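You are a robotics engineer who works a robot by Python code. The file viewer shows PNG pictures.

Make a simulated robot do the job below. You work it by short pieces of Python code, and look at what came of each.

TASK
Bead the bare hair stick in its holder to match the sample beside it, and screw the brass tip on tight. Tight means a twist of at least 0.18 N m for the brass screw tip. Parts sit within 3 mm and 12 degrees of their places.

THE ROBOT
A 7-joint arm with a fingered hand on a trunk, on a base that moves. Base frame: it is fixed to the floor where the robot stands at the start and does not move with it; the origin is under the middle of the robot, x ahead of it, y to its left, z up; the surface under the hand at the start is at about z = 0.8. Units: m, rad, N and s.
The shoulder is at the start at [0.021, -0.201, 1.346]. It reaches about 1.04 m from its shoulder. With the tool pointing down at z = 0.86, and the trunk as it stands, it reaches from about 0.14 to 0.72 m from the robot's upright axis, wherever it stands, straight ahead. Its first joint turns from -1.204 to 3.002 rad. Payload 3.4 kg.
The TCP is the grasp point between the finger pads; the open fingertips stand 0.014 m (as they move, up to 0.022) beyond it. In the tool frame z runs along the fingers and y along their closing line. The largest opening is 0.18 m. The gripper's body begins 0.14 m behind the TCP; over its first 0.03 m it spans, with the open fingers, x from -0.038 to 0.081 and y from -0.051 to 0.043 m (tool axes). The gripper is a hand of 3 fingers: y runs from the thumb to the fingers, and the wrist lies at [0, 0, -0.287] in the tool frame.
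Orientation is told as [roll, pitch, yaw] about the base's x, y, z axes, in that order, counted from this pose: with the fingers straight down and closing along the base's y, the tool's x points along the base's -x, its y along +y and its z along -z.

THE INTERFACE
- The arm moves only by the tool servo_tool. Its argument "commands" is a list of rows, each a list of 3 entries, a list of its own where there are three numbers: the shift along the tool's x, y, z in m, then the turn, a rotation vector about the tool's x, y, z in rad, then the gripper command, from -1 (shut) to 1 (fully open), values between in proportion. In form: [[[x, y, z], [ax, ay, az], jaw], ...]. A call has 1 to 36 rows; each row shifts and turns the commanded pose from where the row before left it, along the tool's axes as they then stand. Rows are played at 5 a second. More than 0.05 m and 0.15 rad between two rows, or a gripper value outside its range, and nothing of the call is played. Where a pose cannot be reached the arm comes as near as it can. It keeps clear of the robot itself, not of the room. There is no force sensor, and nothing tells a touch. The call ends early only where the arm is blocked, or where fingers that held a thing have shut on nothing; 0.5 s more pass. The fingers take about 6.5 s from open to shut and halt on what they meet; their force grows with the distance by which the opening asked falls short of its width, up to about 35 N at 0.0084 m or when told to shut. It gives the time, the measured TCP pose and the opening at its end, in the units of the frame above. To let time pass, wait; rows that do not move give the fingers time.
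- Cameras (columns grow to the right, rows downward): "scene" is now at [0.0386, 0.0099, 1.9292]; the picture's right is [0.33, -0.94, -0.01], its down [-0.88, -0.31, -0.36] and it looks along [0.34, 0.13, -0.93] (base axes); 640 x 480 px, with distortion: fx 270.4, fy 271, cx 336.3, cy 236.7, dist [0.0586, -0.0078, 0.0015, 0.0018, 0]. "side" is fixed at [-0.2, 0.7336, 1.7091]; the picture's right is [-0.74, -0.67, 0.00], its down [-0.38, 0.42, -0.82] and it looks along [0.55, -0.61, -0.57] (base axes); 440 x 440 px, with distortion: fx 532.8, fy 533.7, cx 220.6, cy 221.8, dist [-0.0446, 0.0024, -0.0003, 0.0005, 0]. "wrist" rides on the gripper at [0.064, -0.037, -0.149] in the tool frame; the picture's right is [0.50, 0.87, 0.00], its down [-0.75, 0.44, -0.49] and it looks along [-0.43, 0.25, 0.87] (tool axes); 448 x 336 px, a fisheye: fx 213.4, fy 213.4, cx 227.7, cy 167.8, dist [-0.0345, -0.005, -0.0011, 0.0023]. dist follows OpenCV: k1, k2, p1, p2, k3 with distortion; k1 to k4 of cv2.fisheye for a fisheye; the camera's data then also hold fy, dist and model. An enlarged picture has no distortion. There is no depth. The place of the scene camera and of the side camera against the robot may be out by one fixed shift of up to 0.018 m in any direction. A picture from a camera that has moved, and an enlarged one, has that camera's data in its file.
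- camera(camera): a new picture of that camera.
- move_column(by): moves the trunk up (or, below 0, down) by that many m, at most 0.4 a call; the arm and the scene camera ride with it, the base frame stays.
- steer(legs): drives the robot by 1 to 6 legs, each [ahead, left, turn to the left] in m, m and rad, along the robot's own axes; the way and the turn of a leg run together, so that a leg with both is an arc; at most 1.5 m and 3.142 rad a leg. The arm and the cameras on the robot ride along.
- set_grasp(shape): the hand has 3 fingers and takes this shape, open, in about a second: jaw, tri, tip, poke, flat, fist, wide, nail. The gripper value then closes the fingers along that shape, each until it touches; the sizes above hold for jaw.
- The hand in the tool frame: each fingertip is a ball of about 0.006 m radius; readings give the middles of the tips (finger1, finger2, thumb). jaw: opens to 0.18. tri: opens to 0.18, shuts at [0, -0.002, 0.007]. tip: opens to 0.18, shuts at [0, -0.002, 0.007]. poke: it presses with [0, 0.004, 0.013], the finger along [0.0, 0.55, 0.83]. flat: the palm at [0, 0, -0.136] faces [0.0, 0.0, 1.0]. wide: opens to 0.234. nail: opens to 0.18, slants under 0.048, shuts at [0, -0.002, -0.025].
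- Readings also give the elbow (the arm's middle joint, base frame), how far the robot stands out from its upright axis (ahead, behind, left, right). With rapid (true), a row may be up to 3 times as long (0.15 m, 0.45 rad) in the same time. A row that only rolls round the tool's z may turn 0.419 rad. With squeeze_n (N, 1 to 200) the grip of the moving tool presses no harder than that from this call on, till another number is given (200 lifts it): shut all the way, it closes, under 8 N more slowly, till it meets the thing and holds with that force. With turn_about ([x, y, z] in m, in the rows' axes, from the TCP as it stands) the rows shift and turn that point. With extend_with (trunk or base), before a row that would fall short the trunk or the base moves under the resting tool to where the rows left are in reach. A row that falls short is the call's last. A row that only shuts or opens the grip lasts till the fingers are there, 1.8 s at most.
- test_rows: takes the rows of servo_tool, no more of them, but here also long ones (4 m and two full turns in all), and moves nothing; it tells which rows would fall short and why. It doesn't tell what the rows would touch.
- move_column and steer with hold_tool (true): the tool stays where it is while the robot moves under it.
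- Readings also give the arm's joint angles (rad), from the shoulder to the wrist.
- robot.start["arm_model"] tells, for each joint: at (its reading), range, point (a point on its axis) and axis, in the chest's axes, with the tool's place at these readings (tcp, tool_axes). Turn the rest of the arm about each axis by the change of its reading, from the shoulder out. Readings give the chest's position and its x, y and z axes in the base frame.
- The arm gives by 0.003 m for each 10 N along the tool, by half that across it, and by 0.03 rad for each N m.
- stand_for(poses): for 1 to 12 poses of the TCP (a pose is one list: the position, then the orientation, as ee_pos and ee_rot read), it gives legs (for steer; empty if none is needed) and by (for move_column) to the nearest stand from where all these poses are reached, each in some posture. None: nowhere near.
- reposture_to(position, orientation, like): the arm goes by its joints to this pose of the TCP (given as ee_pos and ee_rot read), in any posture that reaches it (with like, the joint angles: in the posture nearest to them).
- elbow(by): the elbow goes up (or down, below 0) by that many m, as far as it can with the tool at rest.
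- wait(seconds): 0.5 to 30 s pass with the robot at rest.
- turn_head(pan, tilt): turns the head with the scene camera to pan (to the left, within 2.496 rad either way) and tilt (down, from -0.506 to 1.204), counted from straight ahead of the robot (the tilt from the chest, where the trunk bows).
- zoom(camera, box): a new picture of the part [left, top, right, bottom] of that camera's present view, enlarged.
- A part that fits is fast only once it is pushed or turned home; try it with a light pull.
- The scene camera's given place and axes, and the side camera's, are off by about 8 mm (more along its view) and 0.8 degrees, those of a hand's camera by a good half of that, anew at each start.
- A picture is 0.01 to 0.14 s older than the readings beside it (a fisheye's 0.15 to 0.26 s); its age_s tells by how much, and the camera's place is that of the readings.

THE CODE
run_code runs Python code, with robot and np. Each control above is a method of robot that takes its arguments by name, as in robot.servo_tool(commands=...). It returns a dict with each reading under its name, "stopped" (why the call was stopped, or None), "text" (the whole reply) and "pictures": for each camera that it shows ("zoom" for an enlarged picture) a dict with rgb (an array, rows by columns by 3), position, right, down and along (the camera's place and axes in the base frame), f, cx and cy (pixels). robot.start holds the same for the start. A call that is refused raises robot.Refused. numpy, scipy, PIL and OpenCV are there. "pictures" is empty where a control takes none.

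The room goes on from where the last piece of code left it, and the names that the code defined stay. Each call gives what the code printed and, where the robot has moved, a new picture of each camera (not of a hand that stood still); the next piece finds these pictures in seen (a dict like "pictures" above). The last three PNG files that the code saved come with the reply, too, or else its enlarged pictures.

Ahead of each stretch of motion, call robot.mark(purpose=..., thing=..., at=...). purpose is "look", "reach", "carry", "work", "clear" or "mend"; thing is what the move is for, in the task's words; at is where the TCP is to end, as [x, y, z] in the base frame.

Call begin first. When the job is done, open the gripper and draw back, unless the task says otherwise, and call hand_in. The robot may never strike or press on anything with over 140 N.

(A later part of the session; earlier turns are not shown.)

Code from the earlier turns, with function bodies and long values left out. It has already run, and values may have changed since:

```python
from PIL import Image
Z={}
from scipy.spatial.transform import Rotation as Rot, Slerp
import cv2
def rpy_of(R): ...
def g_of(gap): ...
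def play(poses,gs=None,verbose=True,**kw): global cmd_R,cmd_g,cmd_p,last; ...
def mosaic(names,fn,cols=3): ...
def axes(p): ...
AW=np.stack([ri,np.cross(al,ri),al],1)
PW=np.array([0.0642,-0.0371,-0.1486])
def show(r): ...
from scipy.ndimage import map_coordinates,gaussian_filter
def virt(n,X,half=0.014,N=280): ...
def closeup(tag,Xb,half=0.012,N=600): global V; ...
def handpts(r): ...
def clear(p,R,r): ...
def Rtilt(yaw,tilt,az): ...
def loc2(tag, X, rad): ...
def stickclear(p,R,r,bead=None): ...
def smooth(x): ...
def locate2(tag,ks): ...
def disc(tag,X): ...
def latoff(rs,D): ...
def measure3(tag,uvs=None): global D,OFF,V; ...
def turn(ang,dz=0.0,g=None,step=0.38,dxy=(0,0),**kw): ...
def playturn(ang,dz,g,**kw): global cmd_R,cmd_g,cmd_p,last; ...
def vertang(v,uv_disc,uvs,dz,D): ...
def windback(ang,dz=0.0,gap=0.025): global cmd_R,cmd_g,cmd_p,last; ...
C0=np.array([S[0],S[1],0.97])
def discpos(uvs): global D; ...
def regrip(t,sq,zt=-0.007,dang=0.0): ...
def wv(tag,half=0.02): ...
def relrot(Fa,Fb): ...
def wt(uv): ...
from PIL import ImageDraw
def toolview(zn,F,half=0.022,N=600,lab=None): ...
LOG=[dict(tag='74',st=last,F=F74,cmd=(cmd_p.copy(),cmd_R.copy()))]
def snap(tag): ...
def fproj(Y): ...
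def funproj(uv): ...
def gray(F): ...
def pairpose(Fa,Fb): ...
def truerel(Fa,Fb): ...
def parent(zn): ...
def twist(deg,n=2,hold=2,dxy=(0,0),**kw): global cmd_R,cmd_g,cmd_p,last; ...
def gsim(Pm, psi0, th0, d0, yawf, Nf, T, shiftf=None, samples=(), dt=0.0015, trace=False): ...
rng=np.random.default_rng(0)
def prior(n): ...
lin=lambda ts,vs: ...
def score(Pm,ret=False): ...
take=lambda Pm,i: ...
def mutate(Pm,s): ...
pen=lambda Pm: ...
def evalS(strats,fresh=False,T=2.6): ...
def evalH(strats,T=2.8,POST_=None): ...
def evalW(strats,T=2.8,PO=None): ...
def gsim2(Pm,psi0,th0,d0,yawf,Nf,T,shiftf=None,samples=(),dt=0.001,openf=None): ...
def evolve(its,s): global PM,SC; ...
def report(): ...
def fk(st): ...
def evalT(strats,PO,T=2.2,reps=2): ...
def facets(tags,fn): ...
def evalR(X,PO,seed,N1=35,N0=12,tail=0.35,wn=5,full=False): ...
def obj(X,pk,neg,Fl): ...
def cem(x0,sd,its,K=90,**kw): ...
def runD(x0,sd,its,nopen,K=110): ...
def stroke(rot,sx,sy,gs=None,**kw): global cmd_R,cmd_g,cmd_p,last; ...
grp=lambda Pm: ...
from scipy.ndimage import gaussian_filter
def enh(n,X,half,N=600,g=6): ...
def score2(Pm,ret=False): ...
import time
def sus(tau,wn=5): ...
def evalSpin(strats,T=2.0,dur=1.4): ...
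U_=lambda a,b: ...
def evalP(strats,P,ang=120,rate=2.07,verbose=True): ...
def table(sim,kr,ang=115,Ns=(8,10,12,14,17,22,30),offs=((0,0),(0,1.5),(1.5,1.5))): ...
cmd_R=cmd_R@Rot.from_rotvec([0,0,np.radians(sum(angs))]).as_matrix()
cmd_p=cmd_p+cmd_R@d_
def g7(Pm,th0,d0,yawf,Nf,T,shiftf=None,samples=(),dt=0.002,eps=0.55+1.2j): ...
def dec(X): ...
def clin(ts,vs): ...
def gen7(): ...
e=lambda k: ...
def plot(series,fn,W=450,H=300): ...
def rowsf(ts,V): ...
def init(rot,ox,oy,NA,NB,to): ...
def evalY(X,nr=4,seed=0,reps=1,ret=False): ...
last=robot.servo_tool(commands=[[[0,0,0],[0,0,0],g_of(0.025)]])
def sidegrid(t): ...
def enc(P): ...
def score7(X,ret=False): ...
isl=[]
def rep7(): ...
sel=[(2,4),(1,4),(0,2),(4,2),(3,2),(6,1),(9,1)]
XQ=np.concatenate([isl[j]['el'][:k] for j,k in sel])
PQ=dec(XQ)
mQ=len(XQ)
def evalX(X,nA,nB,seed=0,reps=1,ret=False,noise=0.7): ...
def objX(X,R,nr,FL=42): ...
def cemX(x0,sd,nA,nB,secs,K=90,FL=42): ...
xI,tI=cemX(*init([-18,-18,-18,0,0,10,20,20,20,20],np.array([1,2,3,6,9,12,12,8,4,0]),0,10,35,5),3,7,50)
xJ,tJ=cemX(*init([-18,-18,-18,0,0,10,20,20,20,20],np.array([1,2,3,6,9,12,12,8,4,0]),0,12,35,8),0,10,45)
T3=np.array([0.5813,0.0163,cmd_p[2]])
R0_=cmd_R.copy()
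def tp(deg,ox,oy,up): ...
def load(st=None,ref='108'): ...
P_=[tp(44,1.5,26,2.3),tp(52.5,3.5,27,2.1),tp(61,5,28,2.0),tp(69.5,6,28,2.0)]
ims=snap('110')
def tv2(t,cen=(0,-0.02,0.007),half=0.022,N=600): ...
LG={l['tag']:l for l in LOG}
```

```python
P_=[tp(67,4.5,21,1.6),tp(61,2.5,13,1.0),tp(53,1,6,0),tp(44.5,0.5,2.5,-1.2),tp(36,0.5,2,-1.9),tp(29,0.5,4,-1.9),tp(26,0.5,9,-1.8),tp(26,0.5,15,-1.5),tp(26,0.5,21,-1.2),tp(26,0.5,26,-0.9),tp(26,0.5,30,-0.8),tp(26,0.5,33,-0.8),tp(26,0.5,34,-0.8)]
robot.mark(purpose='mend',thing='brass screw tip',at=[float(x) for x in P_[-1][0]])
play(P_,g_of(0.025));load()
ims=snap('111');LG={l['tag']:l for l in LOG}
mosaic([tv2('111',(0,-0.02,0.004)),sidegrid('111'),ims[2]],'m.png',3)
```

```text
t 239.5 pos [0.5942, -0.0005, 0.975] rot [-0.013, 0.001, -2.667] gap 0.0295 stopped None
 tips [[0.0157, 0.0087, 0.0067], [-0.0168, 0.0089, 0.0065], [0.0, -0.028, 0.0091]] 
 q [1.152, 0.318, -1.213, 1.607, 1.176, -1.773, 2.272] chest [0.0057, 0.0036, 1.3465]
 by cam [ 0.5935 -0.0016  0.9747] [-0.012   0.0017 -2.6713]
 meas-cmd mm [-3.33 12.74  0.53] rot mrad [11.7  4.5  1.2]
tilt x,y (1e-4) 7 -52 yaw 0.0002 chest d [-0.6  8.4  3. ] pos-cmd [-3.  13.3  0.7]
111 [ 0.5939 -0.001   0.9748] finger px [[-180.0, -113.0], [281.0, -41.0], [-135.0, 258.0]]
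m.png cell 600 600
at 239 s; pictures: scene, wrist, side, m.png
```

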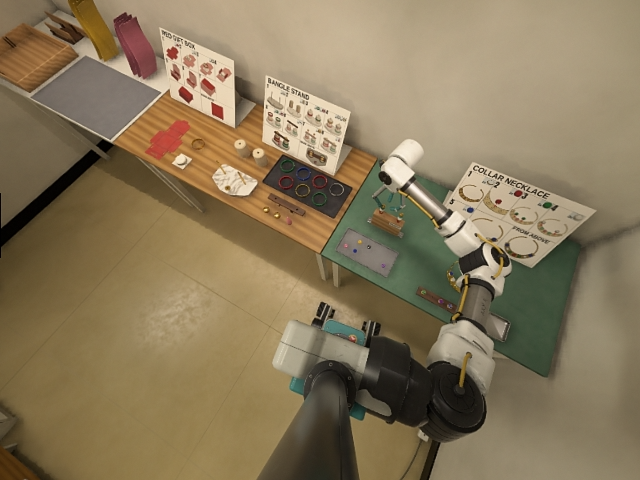

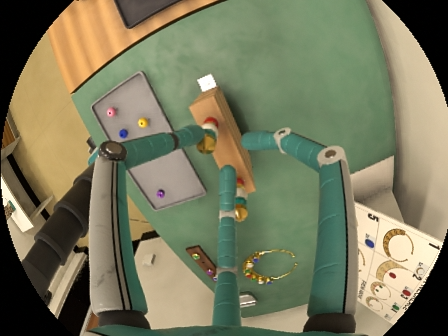

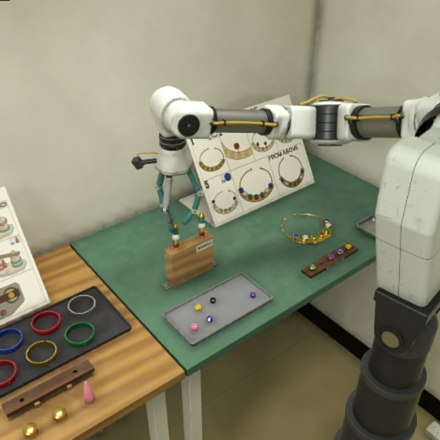

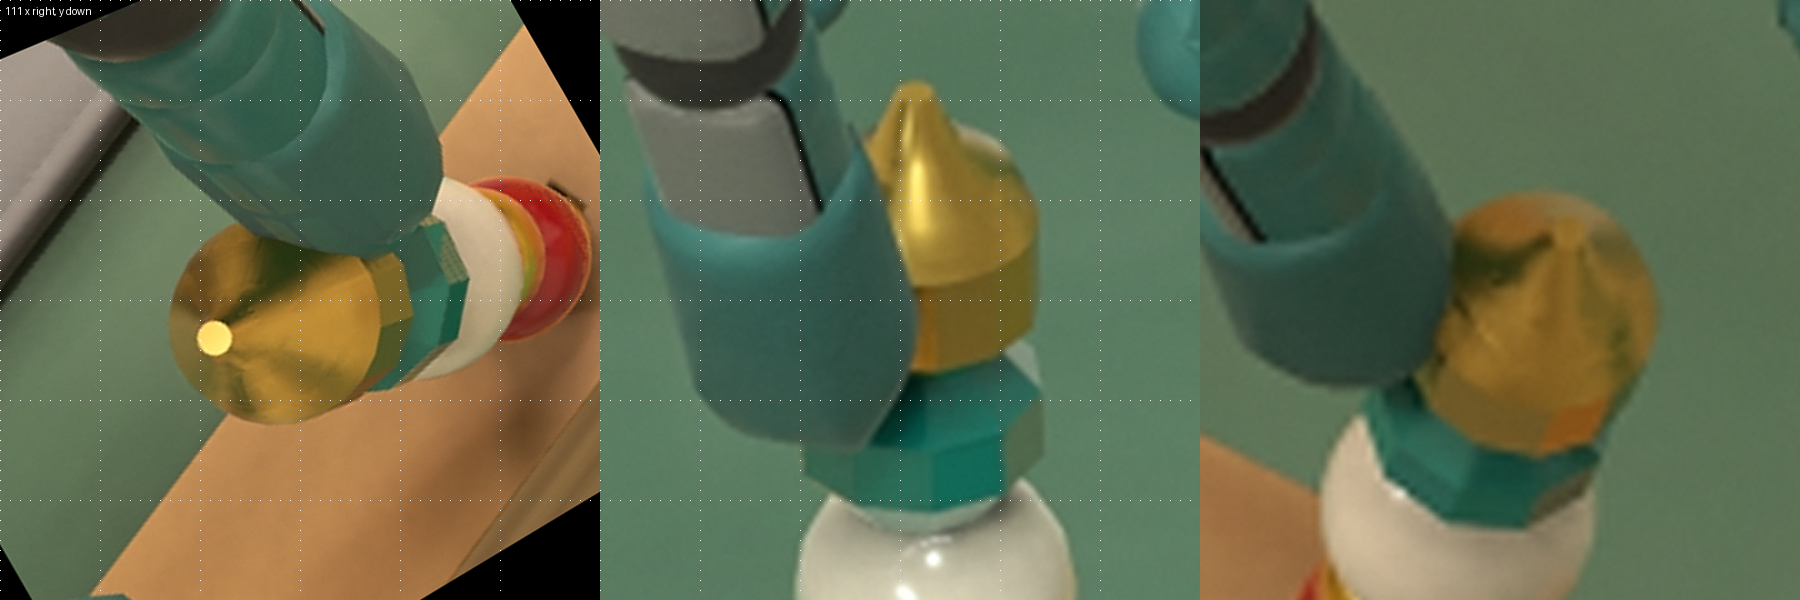

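```python
p0=cmd_p.copy();dW=np.array([0.0054,-0.0035,-0.001])
P_=[(p0+dW*u,cmd_R) for u in (0.4,0.8,1.0)]
robot.mark(purpose='work',thing='brass screw tip',at=[float(x) for x in P_[-1][0]])
play(P_,g_of(0.025));load()
ims=snap('112');LG={l['tag']:l for l in LOG}
mosaic([tv2('112',(0,-0.02,0.003)),sidegrid('112'),ims[2]],'m.png',3)
```

```text
t 241.4 pos [0.602, -0.0141, 0.9742] rot [0.0, -0.002, -2.673] gap 0.0253 stopped None
 tips [[0.0157, 0.0087, 0.0067], [-0.0168, 0.0089, 0.0065], [0.0, -0.0185, 0.0074]] 
 q [1.159, 0.318, -1.216, 1.583, 1.168, -1.777, 2.255] chest [0.0064, -0.0039, 1.3453]
 by cam [ 0.6003 -0.0148  0.9737] [-0.     -0.0013 -2.673 ]
 meas-cmd mm [-1.43  2.83  0.64] rot mrad [-0.7  1.5 -2.7]
tilt x,y (1e-4) 0 1 yaw 0.0 chest d [0.1 0.9 1.8] pos-cmd [-0.6  3.2  0.9]
112 [ 0.6011 -0.0144  0.9739] finger px [[-180.0, -114.0], [281.0, -42.0], [-91.0, 161.0]]
m.png cell 600 600
at 241 s; pictures: scene, wrist, side, m.png
```

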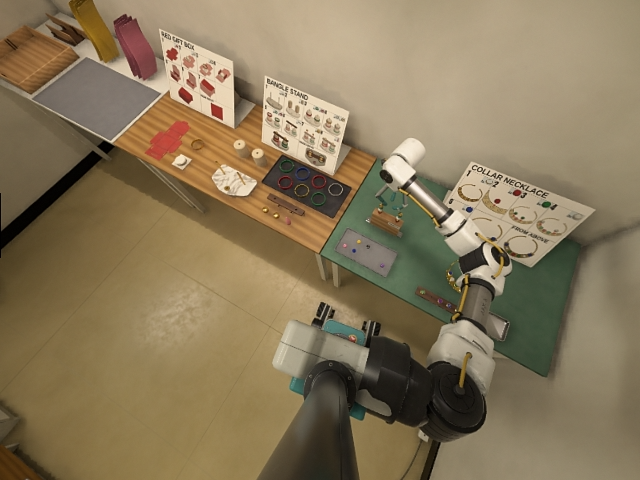

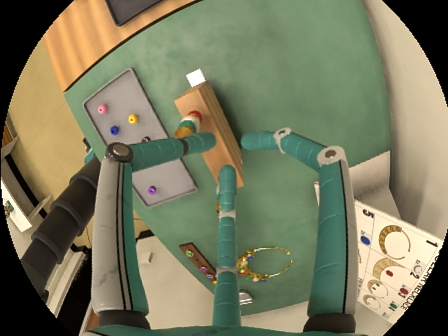

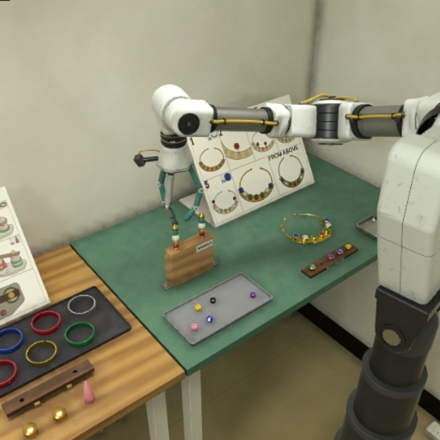

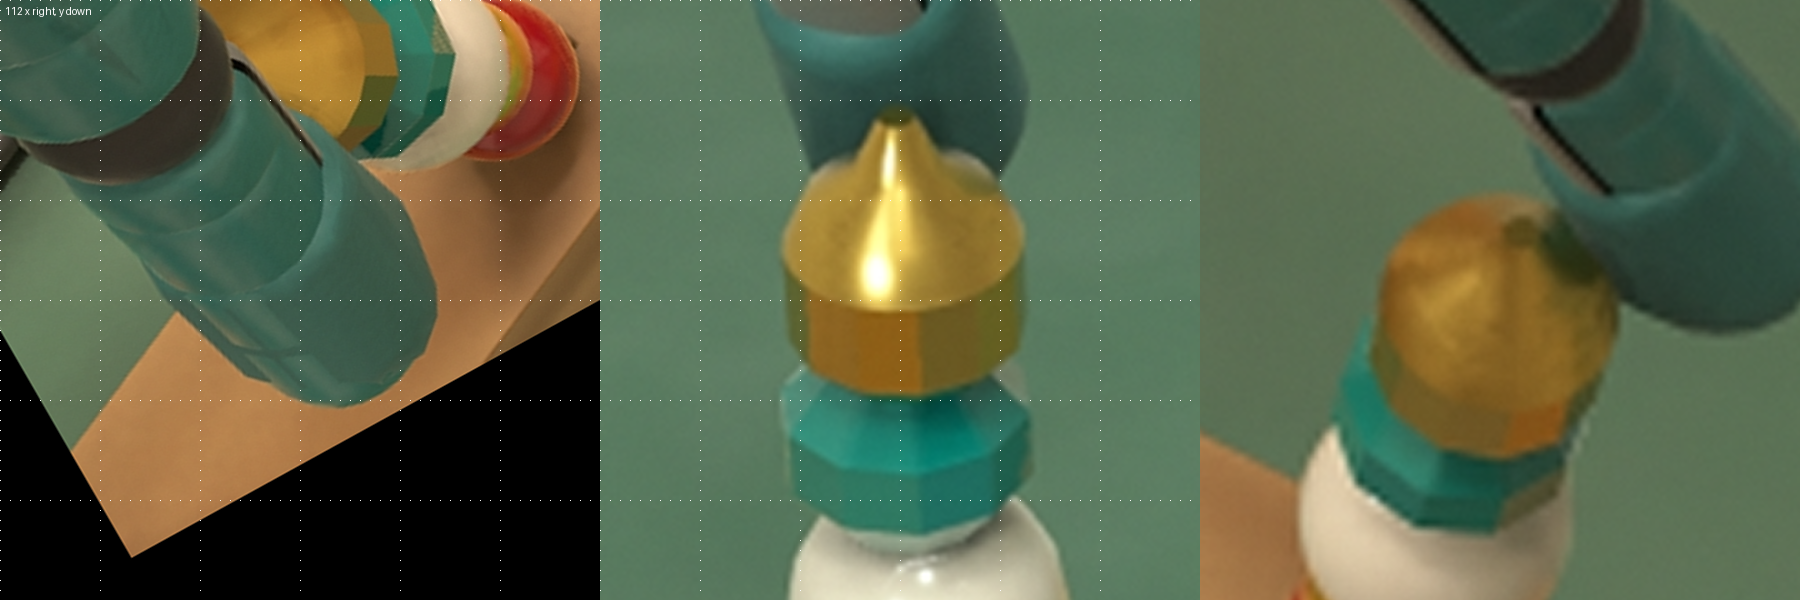

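```python
tags=['74c','87c','88c','93c','96c','101c','102c','104c','110c','112c']
ims=[]
for t in tags:
    v=virt('side'+t,C0-[0,0,0.0095],0.011,600);a=v['rgb'].astype(float);a=np.clip((a-30)*1.7,0,255).astype('uint8');im=Image.fromarray(a);d=ImageDraw.Draw(im);d.text((5,5),t,fill=(255,255,255));ims.append(im.resize((480,480)))
mosaic(ims,'f.png',4)
```

```text
f.png cell 480 480
at 241 s; pictures: f.png
```

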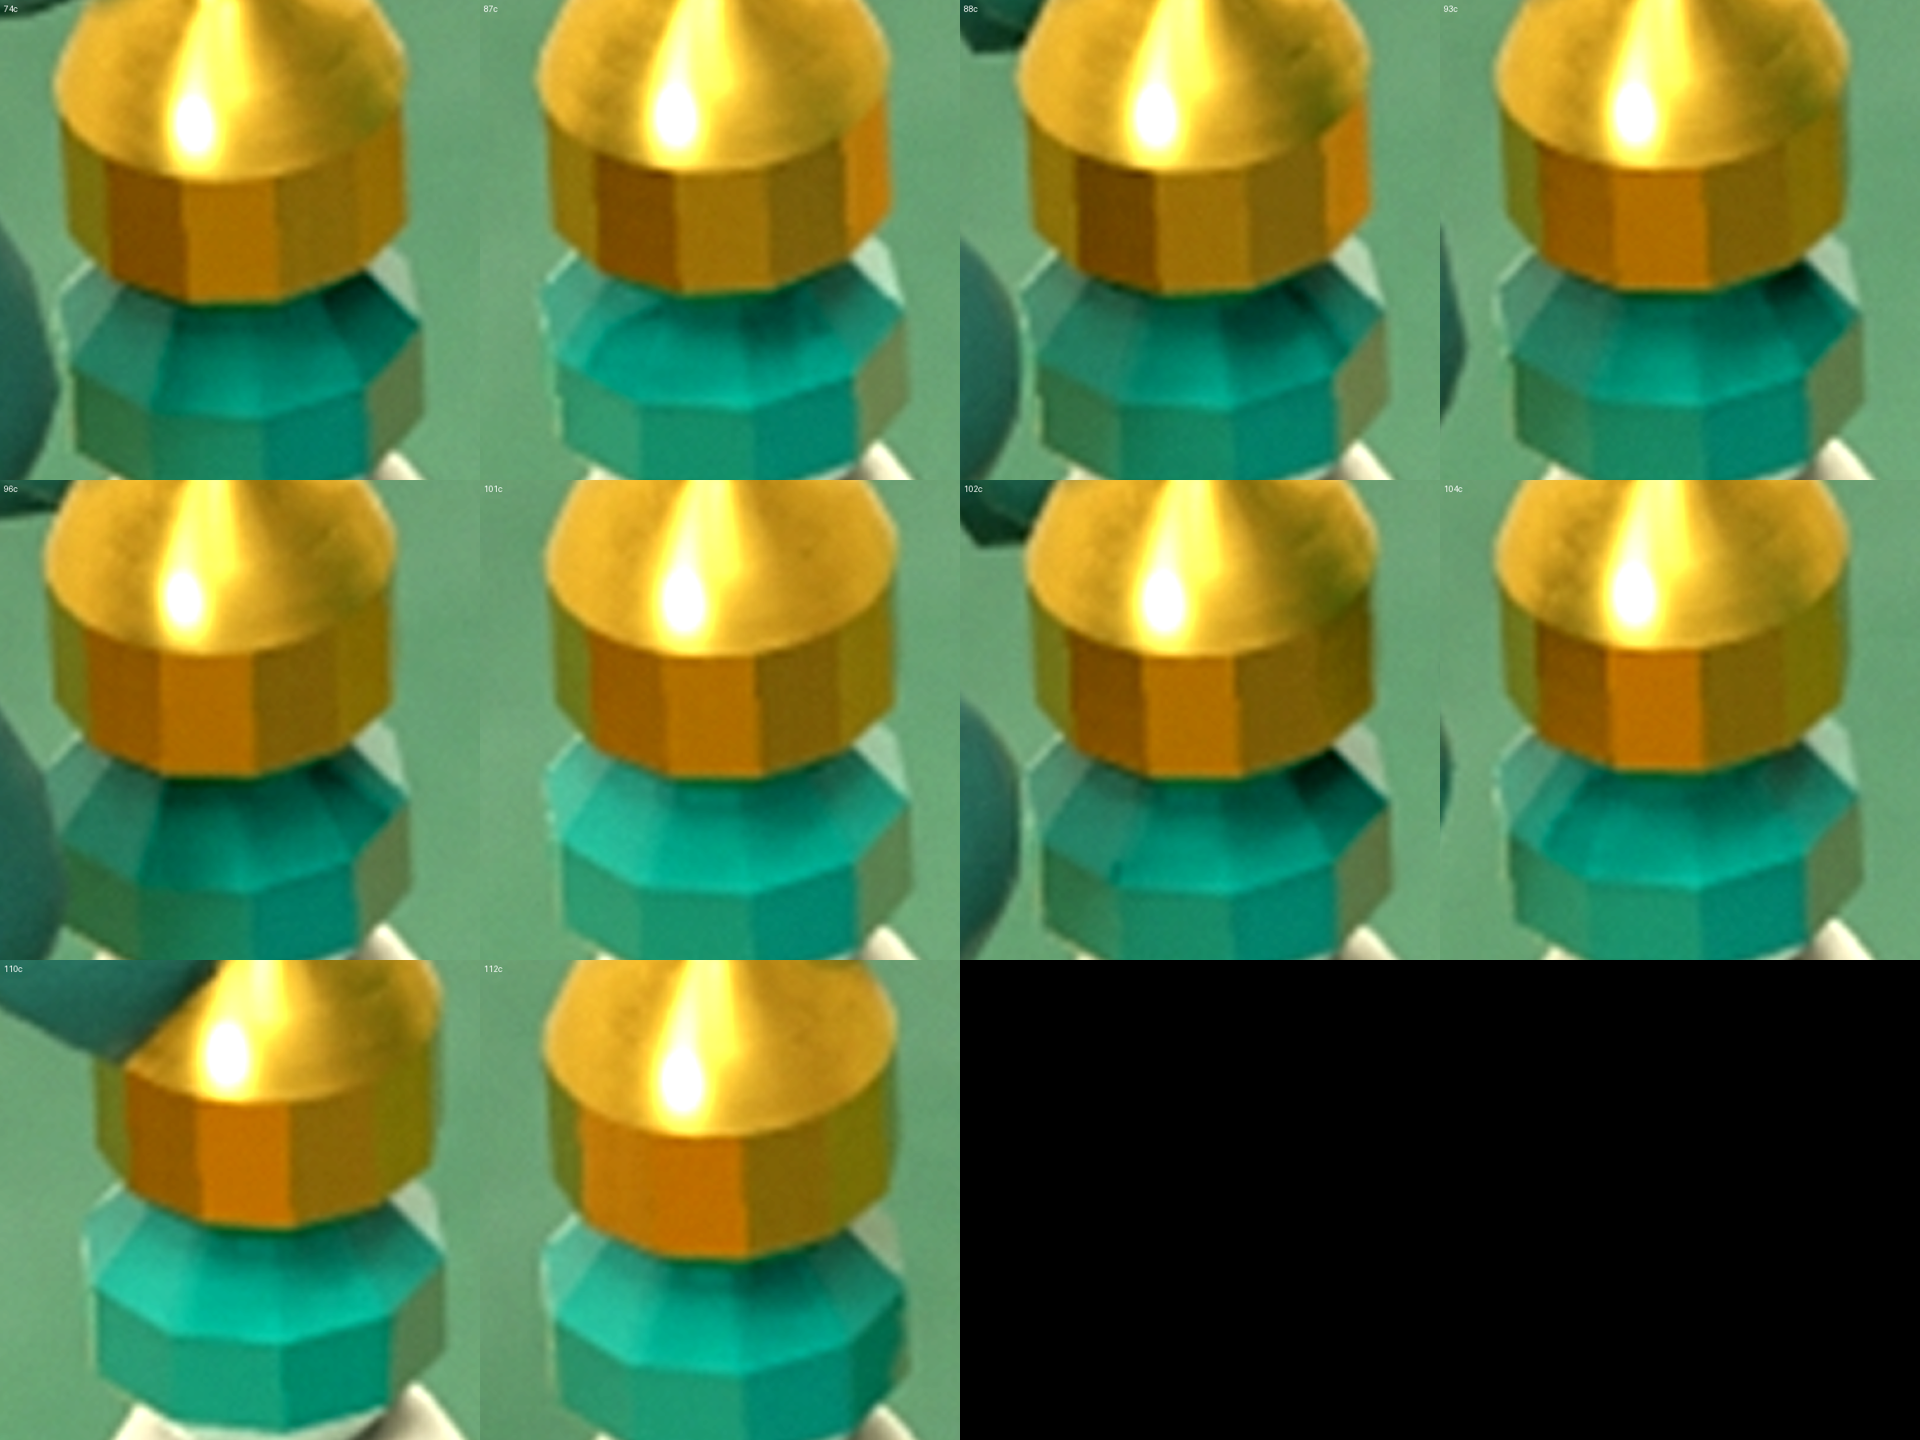

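```python
from scipy.optimize import minimize
def gaugefit(t,plot_=False):
    v=virt('side'+t,C0-[0,0,0.0095],0.014,560);a=np.sqrt(v['rgb'].astype(float));s=20.0
    gx=np.sqrt(sum(gaussian_filter(a[...,k],(3,3),order=(0,1))**2 for k in range(3)));gy=np.sqrt(sum(gaussian_filter(a[...,k],(3,3),order=(1,0))**2 for k in range(3)))
    gx=np.sqrt(gx);gy=np.sqrt(gy)
    def edges(p,n,H):
        cx,cy,th,R=p;an=np.radians(th+360/n*np.arange(-4,5));w=np.where(np.abs(an)<np.radians(68),1.0,0)
        xs=R*s*np.sin(an);w[np.argmax(xs)]=0.7;w[np.argmin(xs)]=0.7
        u=np.linspace(0.2,0.85,10);X=cx+xs[:,None]+0*u;Y=cy+R*s*0.585*np.cos(an)[:,None]+u*H*s*0.811
        return X,Y,w,an
    def ring(p,n,H):
        cx,cy,th,R=p;an=np.radians(th+360/n*np.arange(-2,3));an=an[np.abs(an)<1.25];u=np.linspace(0.15,0.85,6)
        x=cx+R*s*np.sin(an);y=cy+R*s*0.585*np.cos(an);X=x[:-1,None]*(1-u)+x[1:,None]*u;Y=y[:-1,None]*(1-u)+y[1:,None]*u
        return np.r_[X.ravel(),X.ravel()],np.r_[Y.ravel(),Y.ravel()+H*s*0.811]
    def J(p,n,H):
        X,Y,w,_=edges(p,n,H);x,y=ring(p,n,H)
        return -(map_coordinates(gx,[Y,X],order=1).mean(1)*w).sum()/w.sum()-0.5*map_coordinates(gy,[y,x],order=1).mean()
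    res=[]
    for n,H,R,cy0,th0 in ((12,6.7,7.85,125,11),(10,4.6,8.4,338,4)):
        if res: cxs=res[0][0]+np.arange(-3,20,3);cys=res[0][1]+213+np.arange(-15,16,5)
        else: cxs=np.arange(250,325,4);cys=np.arange(85,150,6)
        g=[(J((cx,cy,th,R),n,H),cx,cy,th) for cx in cxs for cy in cys for th in th0+np.arange(-7.5,8,2.5)];g.sort()
        r=min((minimize(lambda q:J((*q[:3],R+q[3]*0.05),n,H),[*g[i][1:],0],method='Nelder-Mead',options=dict(initial_simplex=np.array([*g[i][1:],0])+np.r_[np.zeros((1,4)),np.eye(4)*2])) for i in range(3)),key=lambda r:r.fun)
        res.append(np.r_[r.x[:3],R+r.x[3]*0.05])
    im=Image.fromarray(np.clip((v['rgb']-30.)*1.6,0,255).astype('uint8'));d=ImageDraw.Draw(im);d.text((5,5),t,fill=(255,255,255))
    for p,(n,H) in zip(res,((12,6.7),(10,4.6))):
        X,Y,w,_=edges(p,n,H);d.point(list(zip(X[w>0].ravel(),Y[w>0].ravel())),fill=(255,255,255));x,y=ring(p,n,H);d.point(list(zip(x,y)),fill=(255,0,0))
    print(t,np.round(res[0],2),np.round(res[1],2),'tip-teal %.2f'%(res[0][2]-res[1][2]));return im
ims=[gaugefit(t) for t in ['74c','87c','88c','93c','96c','101c','102c','104c','110c','112c']]
for k in range(3): closeup('112r%d'%k,C0+rng.normal(0,0.001,3),0.02);gaugefit('112r%d'%k)
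mosaic(ims[4:],'f.png',3)
```

```text
74c [272.37 136.07  15.1    8.1 ] [279.45 351.44   7.91   8.47] tip-teal 7.19
87c [275.8  127.12  17.53   8.06] [282.53 342.01   9.87   8.46] tip-teal 7.66
88c [276.5  127.43  17.1    8.08] [281.61 342.12  10.3    8.5 ] tip-teal 6.79
93c [272.   125.98  11.62   8.01] [280.94 341.42   7.31   8.46] tip-teal 4.31
96c [260.41 131.24  11.62   7.99] [269.5  346.58   7.33   8.42] tip-teal 4.29
101c [281.34 132.53  11.78   8.  ] [287.5  347.72   7.69   8.46] tip-teal 4.08
102c [280.94 133.37  11.62   7.96] [284.5  346.37   9.29   8.52] tip-teal 2.33
104c [268.   127.18  11.62   7.91] [277.53 339.27   7.38   8.55] tip-teal 4.24
110c [305.   102.32   7.4    8.07] [300.5  318.83   6.83   8.43] tip-teal 0.57
112c [280.58 131.87   8.     8.06] [282.97 346.67   7.11   8.5 ] tip-teal 0.89
112r0 [281.21 132.5    7.63   8.03] [282.5  347.82   7.33   8.42] tip-teal 0.30
112r1 [280.58 132.17   8.     8.06] [282.06 347.62   7.49   8.42] tip-teal 0.51
112r2 [280.84 132.58   7.94   8.02] [282.63 348.28   7.17   8.43] tip-teal 0.78
f.png cell 560 560
at 241 s; pictures: f.png
```

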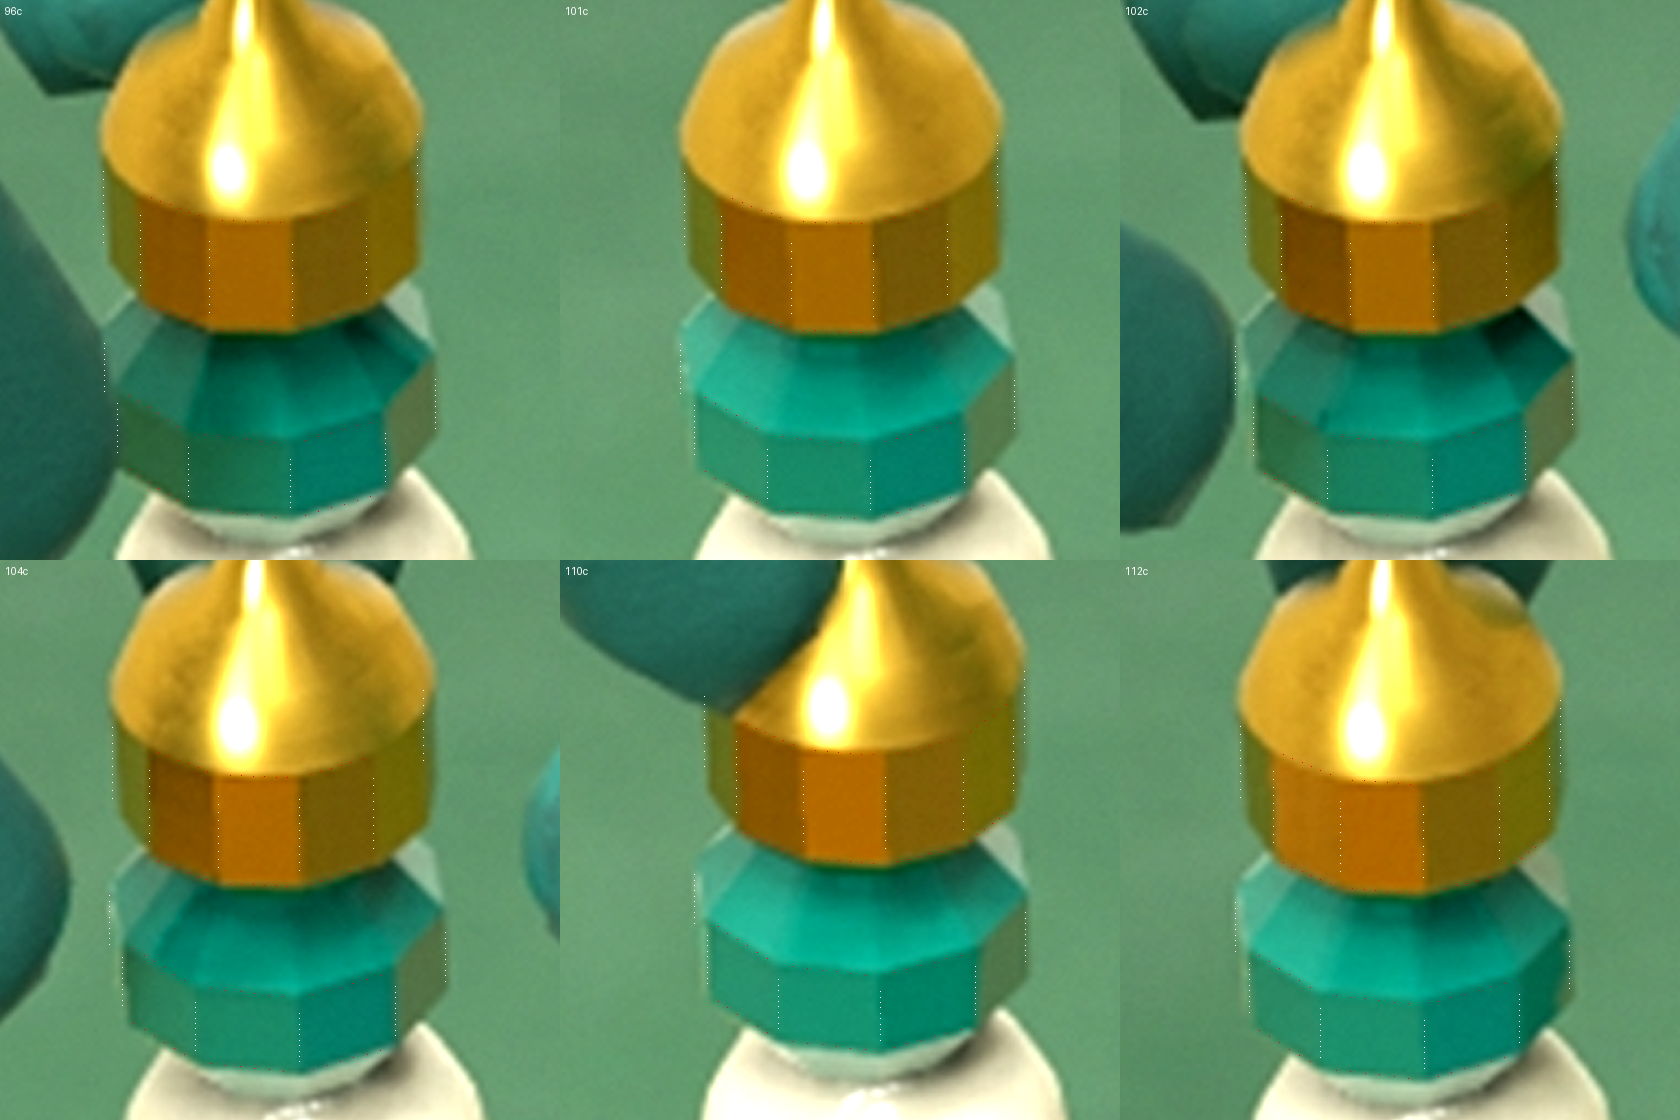

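```python
def gauge3(zn,ret=False,half=0.02,N=800,th0=(0,0)):
    v=virt(zn,C0-[0,0,0.005],half,N);a=np.sqrt(v['rgb'].astype(float));sg=2.0 if zn[0]=='w' else 3.0
    GX=np.stack([gaussian_filter(a[...,k],sg,order=(0,1)) for k in range(3)]);GY=np.stack([gaussian_filter(a[...,k],sg,order=(1,0)) for k in range(3)])
    P0=np.array(v['position']);A=np.array([v['right'],v['down'],v['along']]);az=np.arctan2(*(P0-C0)[1::-1]);azs=np.arctan2(0.7336-0.0154,-0.2-0.5817)
    def pr(X): q=(X-P0)@A.T;return np.c_[v['cx']+v['f']*q[:,0]/q[:,2],v['cy']+v['f']*q[:,1]/q[:,2]]
    def segs(c,th,n,R,H,circ):
        an=azs+np.radians(th)+2*np.pi/n*np.arange(n+1);V_=c+R*np.c_[np.cos(an),np.sin(an),0*an];Hh=np.array([0,0,H]);S_=[]
        for k in range(n):
            if np.cos(an[k]-az)>0.05: S_.append((V_[k],V_[k]-Hh))
            if np.cos(an[k]+np.pi/n-az)>0.15:
                S_.append((V_[k]-Hh,V_[k+1]-Hh))
                if not circ: S_.append((V_[k],V_[k+1]))
        if circ:
            an=np.linspace(0,2*np.pi,25);V_=c+R*1.006*np.c_[np.cos(an),np.sin(an),0*an];S_+=[(V_[k],V_[k+1]) for k in range(24)]
        S_=np.array(S_);a_,b_=pr(S_[:,0]),pr(S_[:,1]);u=np.linspace(0.15,0.85,6)[None,:,None];d=b_-a_;L=np.linalg.norm(d,axis=1)
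        return a_[:,None]*(1-u)+b_[:,None]*u,np.c_[-d[:,1],d[:,0]]/L[:,None],L
    def J(sg_):
        p,nn,L=sg_;co=[p[...,1],p[...,0]]
        g=sum((map_coordinates(GX[k],co,order=1)*nn[:,:1]+map_coordinates(GY[k],co,order=1)*nn[:,1:])**2 for k in range(3))**0.25
        return -(g.mean(1)*L).sum()/L.sum()
    ft_=lambda q:segs(C0+np.r_[q[:2],0.5]/1000,q[2],12,0.008*(1+q[3]*0.01),0.0067,True)
    g=sorted((J(ft_([x,y,t,0])),x,y,t) for x in np.arange(-4,4.1,0.5) for y in np.arange(-4.5,4.1,0.5) for t in (8,16))
    nm=lambda f,x0,st:minimize(f,x0,method='Nelder-Mead',options=dict(initial_simplex=np.array(x0)+np.r_[np.zeros((1,len(x0))),np.diag(st)],xatol=0.01,fatol=1e-5))
    q=min((nm(lambda q:J(ft_(q)),[*x[1:],0],[0.25,0.25,3,1]) for x in g[:6]),key=lambda r:r.fun).x
    fb=lambda b:segs(C0+np.r_[q[:2]+b[:2],0.5-13.2]/1000,b[2],10,0.00846*(1+q[3]*0.01),0.0046,False)
    g=sorted((J(fb(np.array([x,y,t]))),x,y,t) for x in np.arange(-0.9,1,0.3) for y in np.arange(-0.9,1,0.3) for t in (4,8,12,16))
    b=min((nm(lambda b:J(fb(b)),list(x[1:]),[0.15,0.15,2]) for x in g[:5]),key=lambda r:r.fun).x
    if not ret: return q,b
    im=Image.fromarray(np.clip((v['rgb']-20.)*1.5,0,255).astype('uint8'));d=ImageDraw.Draw(im);d.text((5,5),zn,fill=(255,255,255))
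    for s_ in (ft_(q),fb(b)):
        for x,y in s_[0].reshape(-1,2): d.ellipse([x-1,y-1,x+1,y+1],fill=(255,0,0))
    return q,b,im.crop((130,100,700,670))
ims=[]
for t in ['74','78','79','87','88','89','90','91','93','96','98','101','102','104','105','106','108','109','110','111','112']:
    q,b,im=gauge3('w'+t+'c',True);q2,b2=gauge3('scene'+t+'c');ims.append(im)
    print(t,'wrist tip %.1f teal %.1f diff %.1f'%(q[2],b[2],q[2]-b[2]),np.round(b[:2],2),'| scene tip %.1f teal %.1f diff %.1f'%(q2[2],b2[2],q2[2]-b2[2]),np.round(q2[:2],1),np.round(b2[:2],2))
mosaic(ims[-8:-2],'f.png',3)
```

```text
74 wrist tip 12.7 teal 5.2 diff 7.5 [-0.02  0.36] | scene tip 12.3 teal 4.5 diff 7.8 [-0.6  0.4] [0.08 0.34]
78 wrist tip 15.6 teal 9.4 diff 6.1 [0.09 0.62] | scene tip 15.0 teal 5.3 diff 9.8 [-0.  -1.2] [-0.07  0.64]
79 wrist tip 9.4 teal 10.9 diff -1.5 [-0.09  0.78] | scene tip 19.3 teal 10.3 diff 9.0 [ 0.1 -1.2] [-0.02  0.39]
87 wrist tip 15.7 teal 8.6 diff 7.2 [-0.01  0.34] | scene tip 15.6 teal 8.1 diff 7.5 [-0.2 -0.2] [0.11 0.38]
88 wrist tip 17.4 teal 9.8 diff 7.6 [-0.09  0.26] | scene tip 16.9 teal 8.0 diff 8.9 [-0.3 -0.2] [0.07 0.4 ]
89 wrist tip 14.6 teal 8.4 diff 6.2 [-0.03  0.57] | scene tip 14.5 teal 3.4 diff 11.1 [ 0.2 -1.1] [-0.17  0.27]
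90 wrist tip 9.3 teal 2.1 diff 7.2 [-0.02  0.47] | scene tip 15.5 teal 8.1 diff 7.4 [0.2 4.1] [-1.65 -0.99]
91 wrist tip 8.7 teal 1.9 diff 6.8 [0.04 0.54] | scene tip 16.9 teal -0.6 diff 17.5 [-1.2  4.4] [-0.56 -2.31]
93 wrist tip 8.8 teal 6.2 diff 2.6 [0.06 0.41] | scene tip 7.6 teal 6.4 diff 1.3 [ 0.  -0.3] [0.1  0.45]
96 wrist tip 8.6 teal 5.7 diff 2.9 [0.04 0.41] | scene tip 8.7 teal 4.9 diff 3.8 [0.  0.3] [0.12 0.38]
98 wrist tip 8.7 teal 5.4 diff 3.4 [-0.08  0.5 ] | scene tip 11.8 teal -0.6 diff 12.4 [-2.6 -2.1] [-0.07  1.12]
101 wrist tip 8.7 teal 5.5 diff 3.2 [0.02 0.44] | scene tip 9.4 teal 5.8 diff 3.6 [-0.6 -0.1] [0.2 0.4]
102 wrist tip 9.7 teal 6.3 diff 3.4 [0.03 0.34] | scene tip 8.9 teal 7.2 diff 1.6 [-0.7 -0.2] [0.28 0.75]
104 wrist tip 7.0 teal 5.1 diff 1.9 [0.07 0.41] | scene tip 6.6 teal 5.4 diff 1.2 [ 0.  -0.3] [0.24 0.54]
105 wrist tip 15.4 teal 3.5 diff 11.9 [-0.17  0.43] | scene tip 7.6 teal 5.0 diff 2.7 [0.7 0.2] [-0.11  0.43]
106 wrist tip 6.8 teal 6.5 diff 0.3 [0.01 0.61] | scene tip 3.8 teal 3.6 diff 0.3 [-0.1 -0.9] [0.02 1.19]
108 wrist tip 7.3 teal 5.5 diff 1.9 [0.13 0.49] | scene tip 6.5 teal 5.8 diff 0.7 [-0.5  0. ] [0.17 0.53]
109 wrist tip 6.3 teal 4.3 diff 2.0 [-0.02  0.82] | scene tip 7.1 teal 3.9 diff 3.2 [ 0.3 -2.4] [0.26 0.81]
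110 wrist tip 5.4 teal 3.8 diff 1.6 [0.06 0.88] | scene tip 6.7 teal 2.9 diff 3.8 [-0.1 -2.8] [0.24 0.85]
111 wrist tip 6.4 teal 3.9 diff 2.5 [0.   0.91] | scene tip 5.8 teal 3.3 diff 2.5 [ 0.5 -2.5] [0.15 0.88]
112 wrist tip 4.5 teal 4.3 diff 0.2 [0.16 0.43] | scene tip 5.6 teal 4.0 diff 1.5 [-0.7 -0.1] [0.25 0.48]
f.png cell 570 570
at 241 s; pictures: f.png
```

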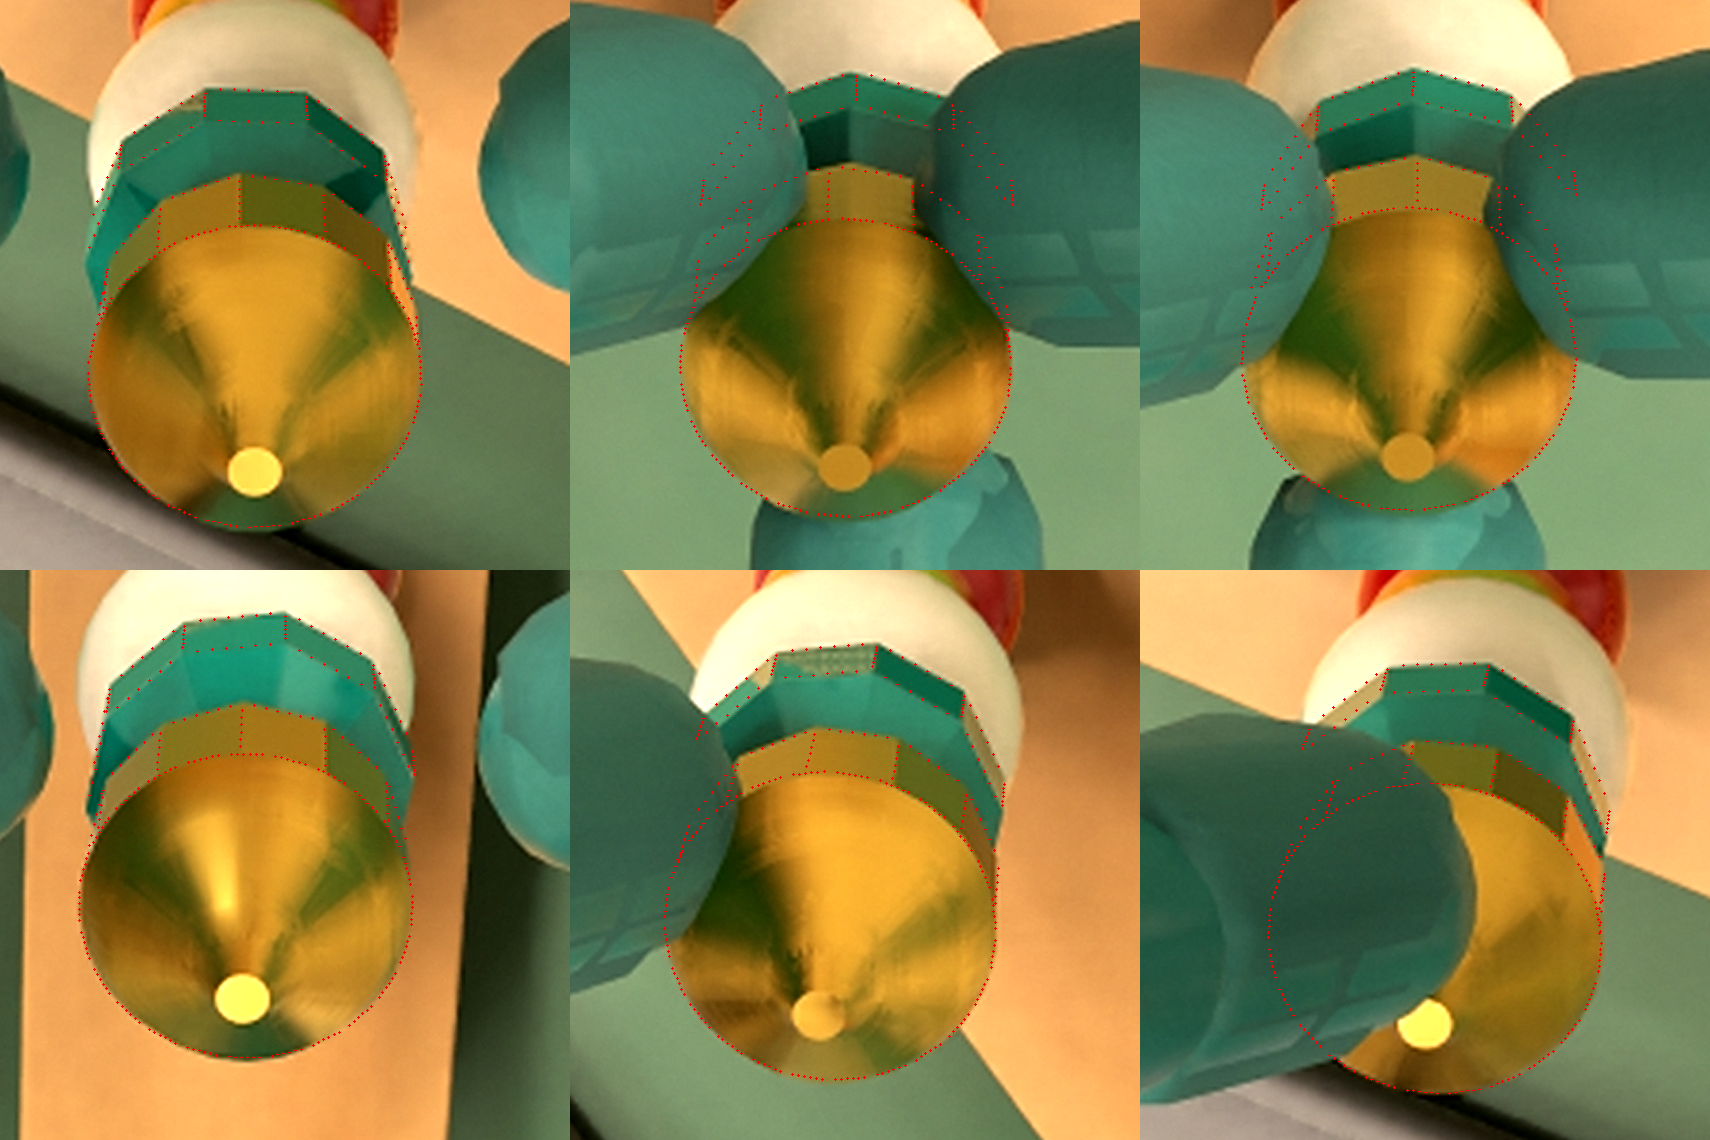

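```python
T3=T3+np.array([1.6,-3.4,-0.9])/1000
print(np.round(cmd_R.T@(cmd_p-T3)*1000,1))
W_=[(25,9,36),(21,16,35),(14,19,31),(6,19,23),(-2,17,14),(-10,12,8),(-18,6,5),(-26,2,5.5),(-33,0.3,9),(-37,0,14),(-37,0,18)]
P_=[tp(a,x,y,-1.3) for a,x,y in W_]
robot.mark(purpose='reach',thing='brass screw tip',at=[float(x) for x in P_[-1][0]])
play(P_,[g_of(0.025)]*2+[g_of(0.036)]*9);load()
ims=snap('113');LG={l['tag']:l for l in LOG}
mosaic([tv2('113',(0,-0.02,0.003)),sidegrid('113'),ims[2]],'m.png',3)
print(gauge3('w113c'))
```

```text
[ 3.8 35.8  0.9]
t 244.1 pos [0.6001, 0.0174, 0.9738] rot [-0.005, 0.0, -1.572] gap 0.0382 stopped None
 tips [[0.0212, 0.0131, 0.0068], [-0.0207, 0.0115, 0.0088], [-0.0003, -0.0285, 0.0074]] 
 q [1.243, 0.278, -1.335, 1.543, 1.248, -1.7, 1.208] chest [0.0044, -0.0019, 1.3444]
 by cam [0.5994 0.0156 0.9739] [-0.0052  0.0007 -1.571 ]
 meas-cmd mm [-1.14  3.6   0.93] rot mrad [ 0.4  5.1 -0.7]
tilt x,y (1e-4) 8 -4 yaw 0.0 chest d [-1.9  2.9  0.9] pos-cmd [-0.8  4.5  0.9]
113 [0.5998 0.0165 0.9738] finger px [[-365.0, 58.0], [105.0, -179.0], [300.0, 170.0]]
m.png cell 600 600
(array([ 0.504 , -1.0129,  5.425 ,  1.4331]), array([-0.0142,  0.6472,  3.9154]))
at 244 s; pictures: scene, wrist, side, m.png
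```

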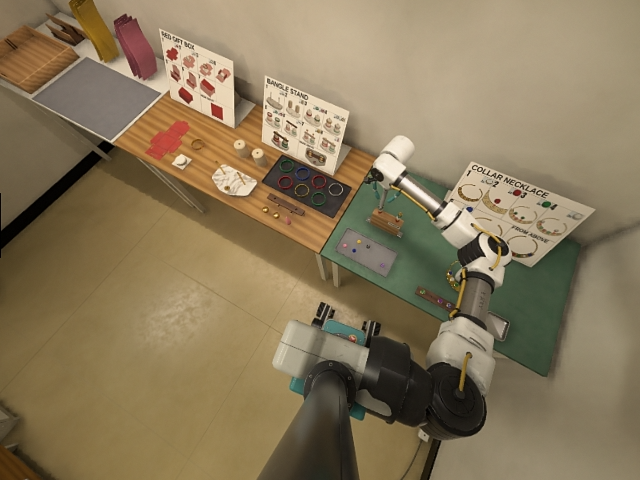

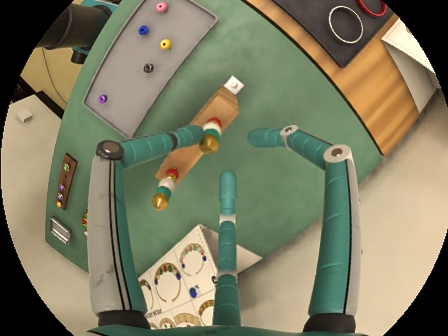

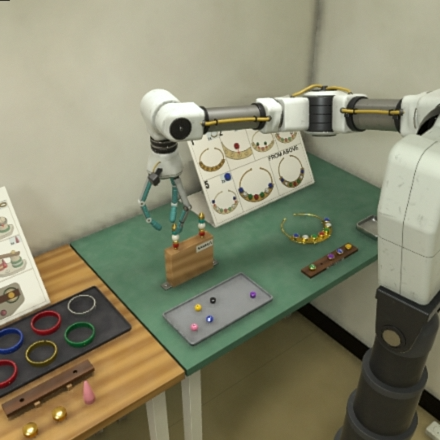

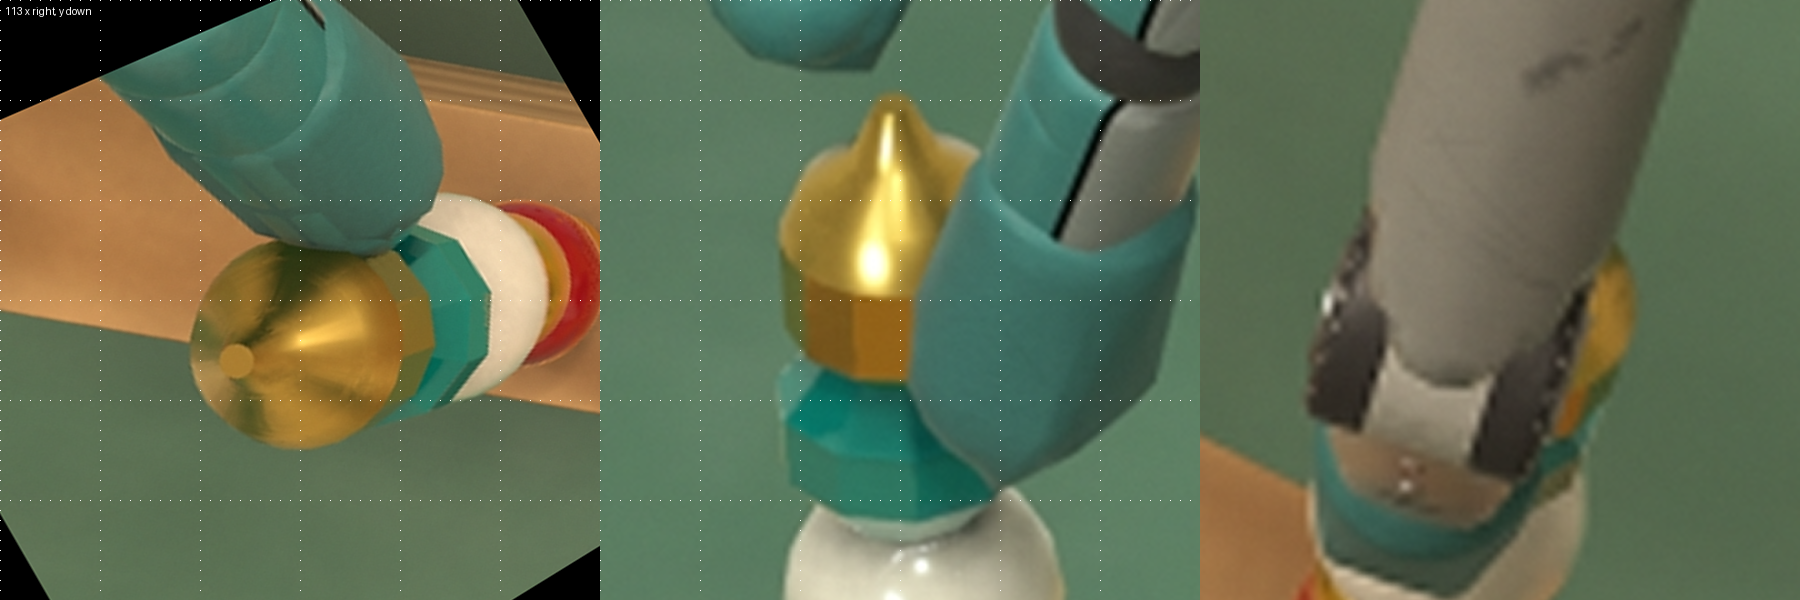

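```python
P_=[tp(-37,0,22,-1.5),tp(-37,0,26.5,-1.8),tp(-37,0,30,-2.0)]
robot.mark(purpose='work',thing='brass screw tip',at=[float(x) for x in P_[-1][0]])
play(P_,g_of(0.036));load()
ims=snap('114');LG={l['tag']:l for l in LOG}
mosaic([tv2('114',(0,-0.03,0.003)),sidegrid('114'),ims[2]],'m.png',3)
print(gauge3('w114c'),last['robot x, y, heading'])
```

```text
t 245.3 pos [0.6048, 0.0187, 0.9731] rot [-0.014, 0.001, -1.568] gap 0.0403 stopped None
 tips [[0.0212, 0.0131, 0.0068], [-0.0207, 0.0115, 0.0088], [0.0003, -0.0331, 0.0094]] 
 q [1.248, 0.26, -1.333, 1.496, 1.255, -1.695, 1.178] chest [0.0023, -0.0021, 1.3454]
 by cam [0.6048 0.0179 0.9724] [-0.0145  0.0028 -1.5692]
 meas-cmd mm [-8.08  5.39  0.55] rot mrad [ 1.9 14.2  2.2]
tilt x,y (1e-4) 29 -8 yaw 0.0 chest d [-4.   2.7  1.9] pos-cmd [-8.1  5.8  0.9]
114 [0.6048 0.0183 0.9728] finger px [[-365.0, 59.0], [104.0, -177.0], [344.0, 221.0]]
m.png cell 600 600
(array([ 0.1497, -0.4316,  4.9123,  1.096 ]), array([-0.0717,  0.6135,  3.0967])) [0.0026, 0.0016, -0.001]
at 245 s; pictures: scene, wrist, side, m.png
```

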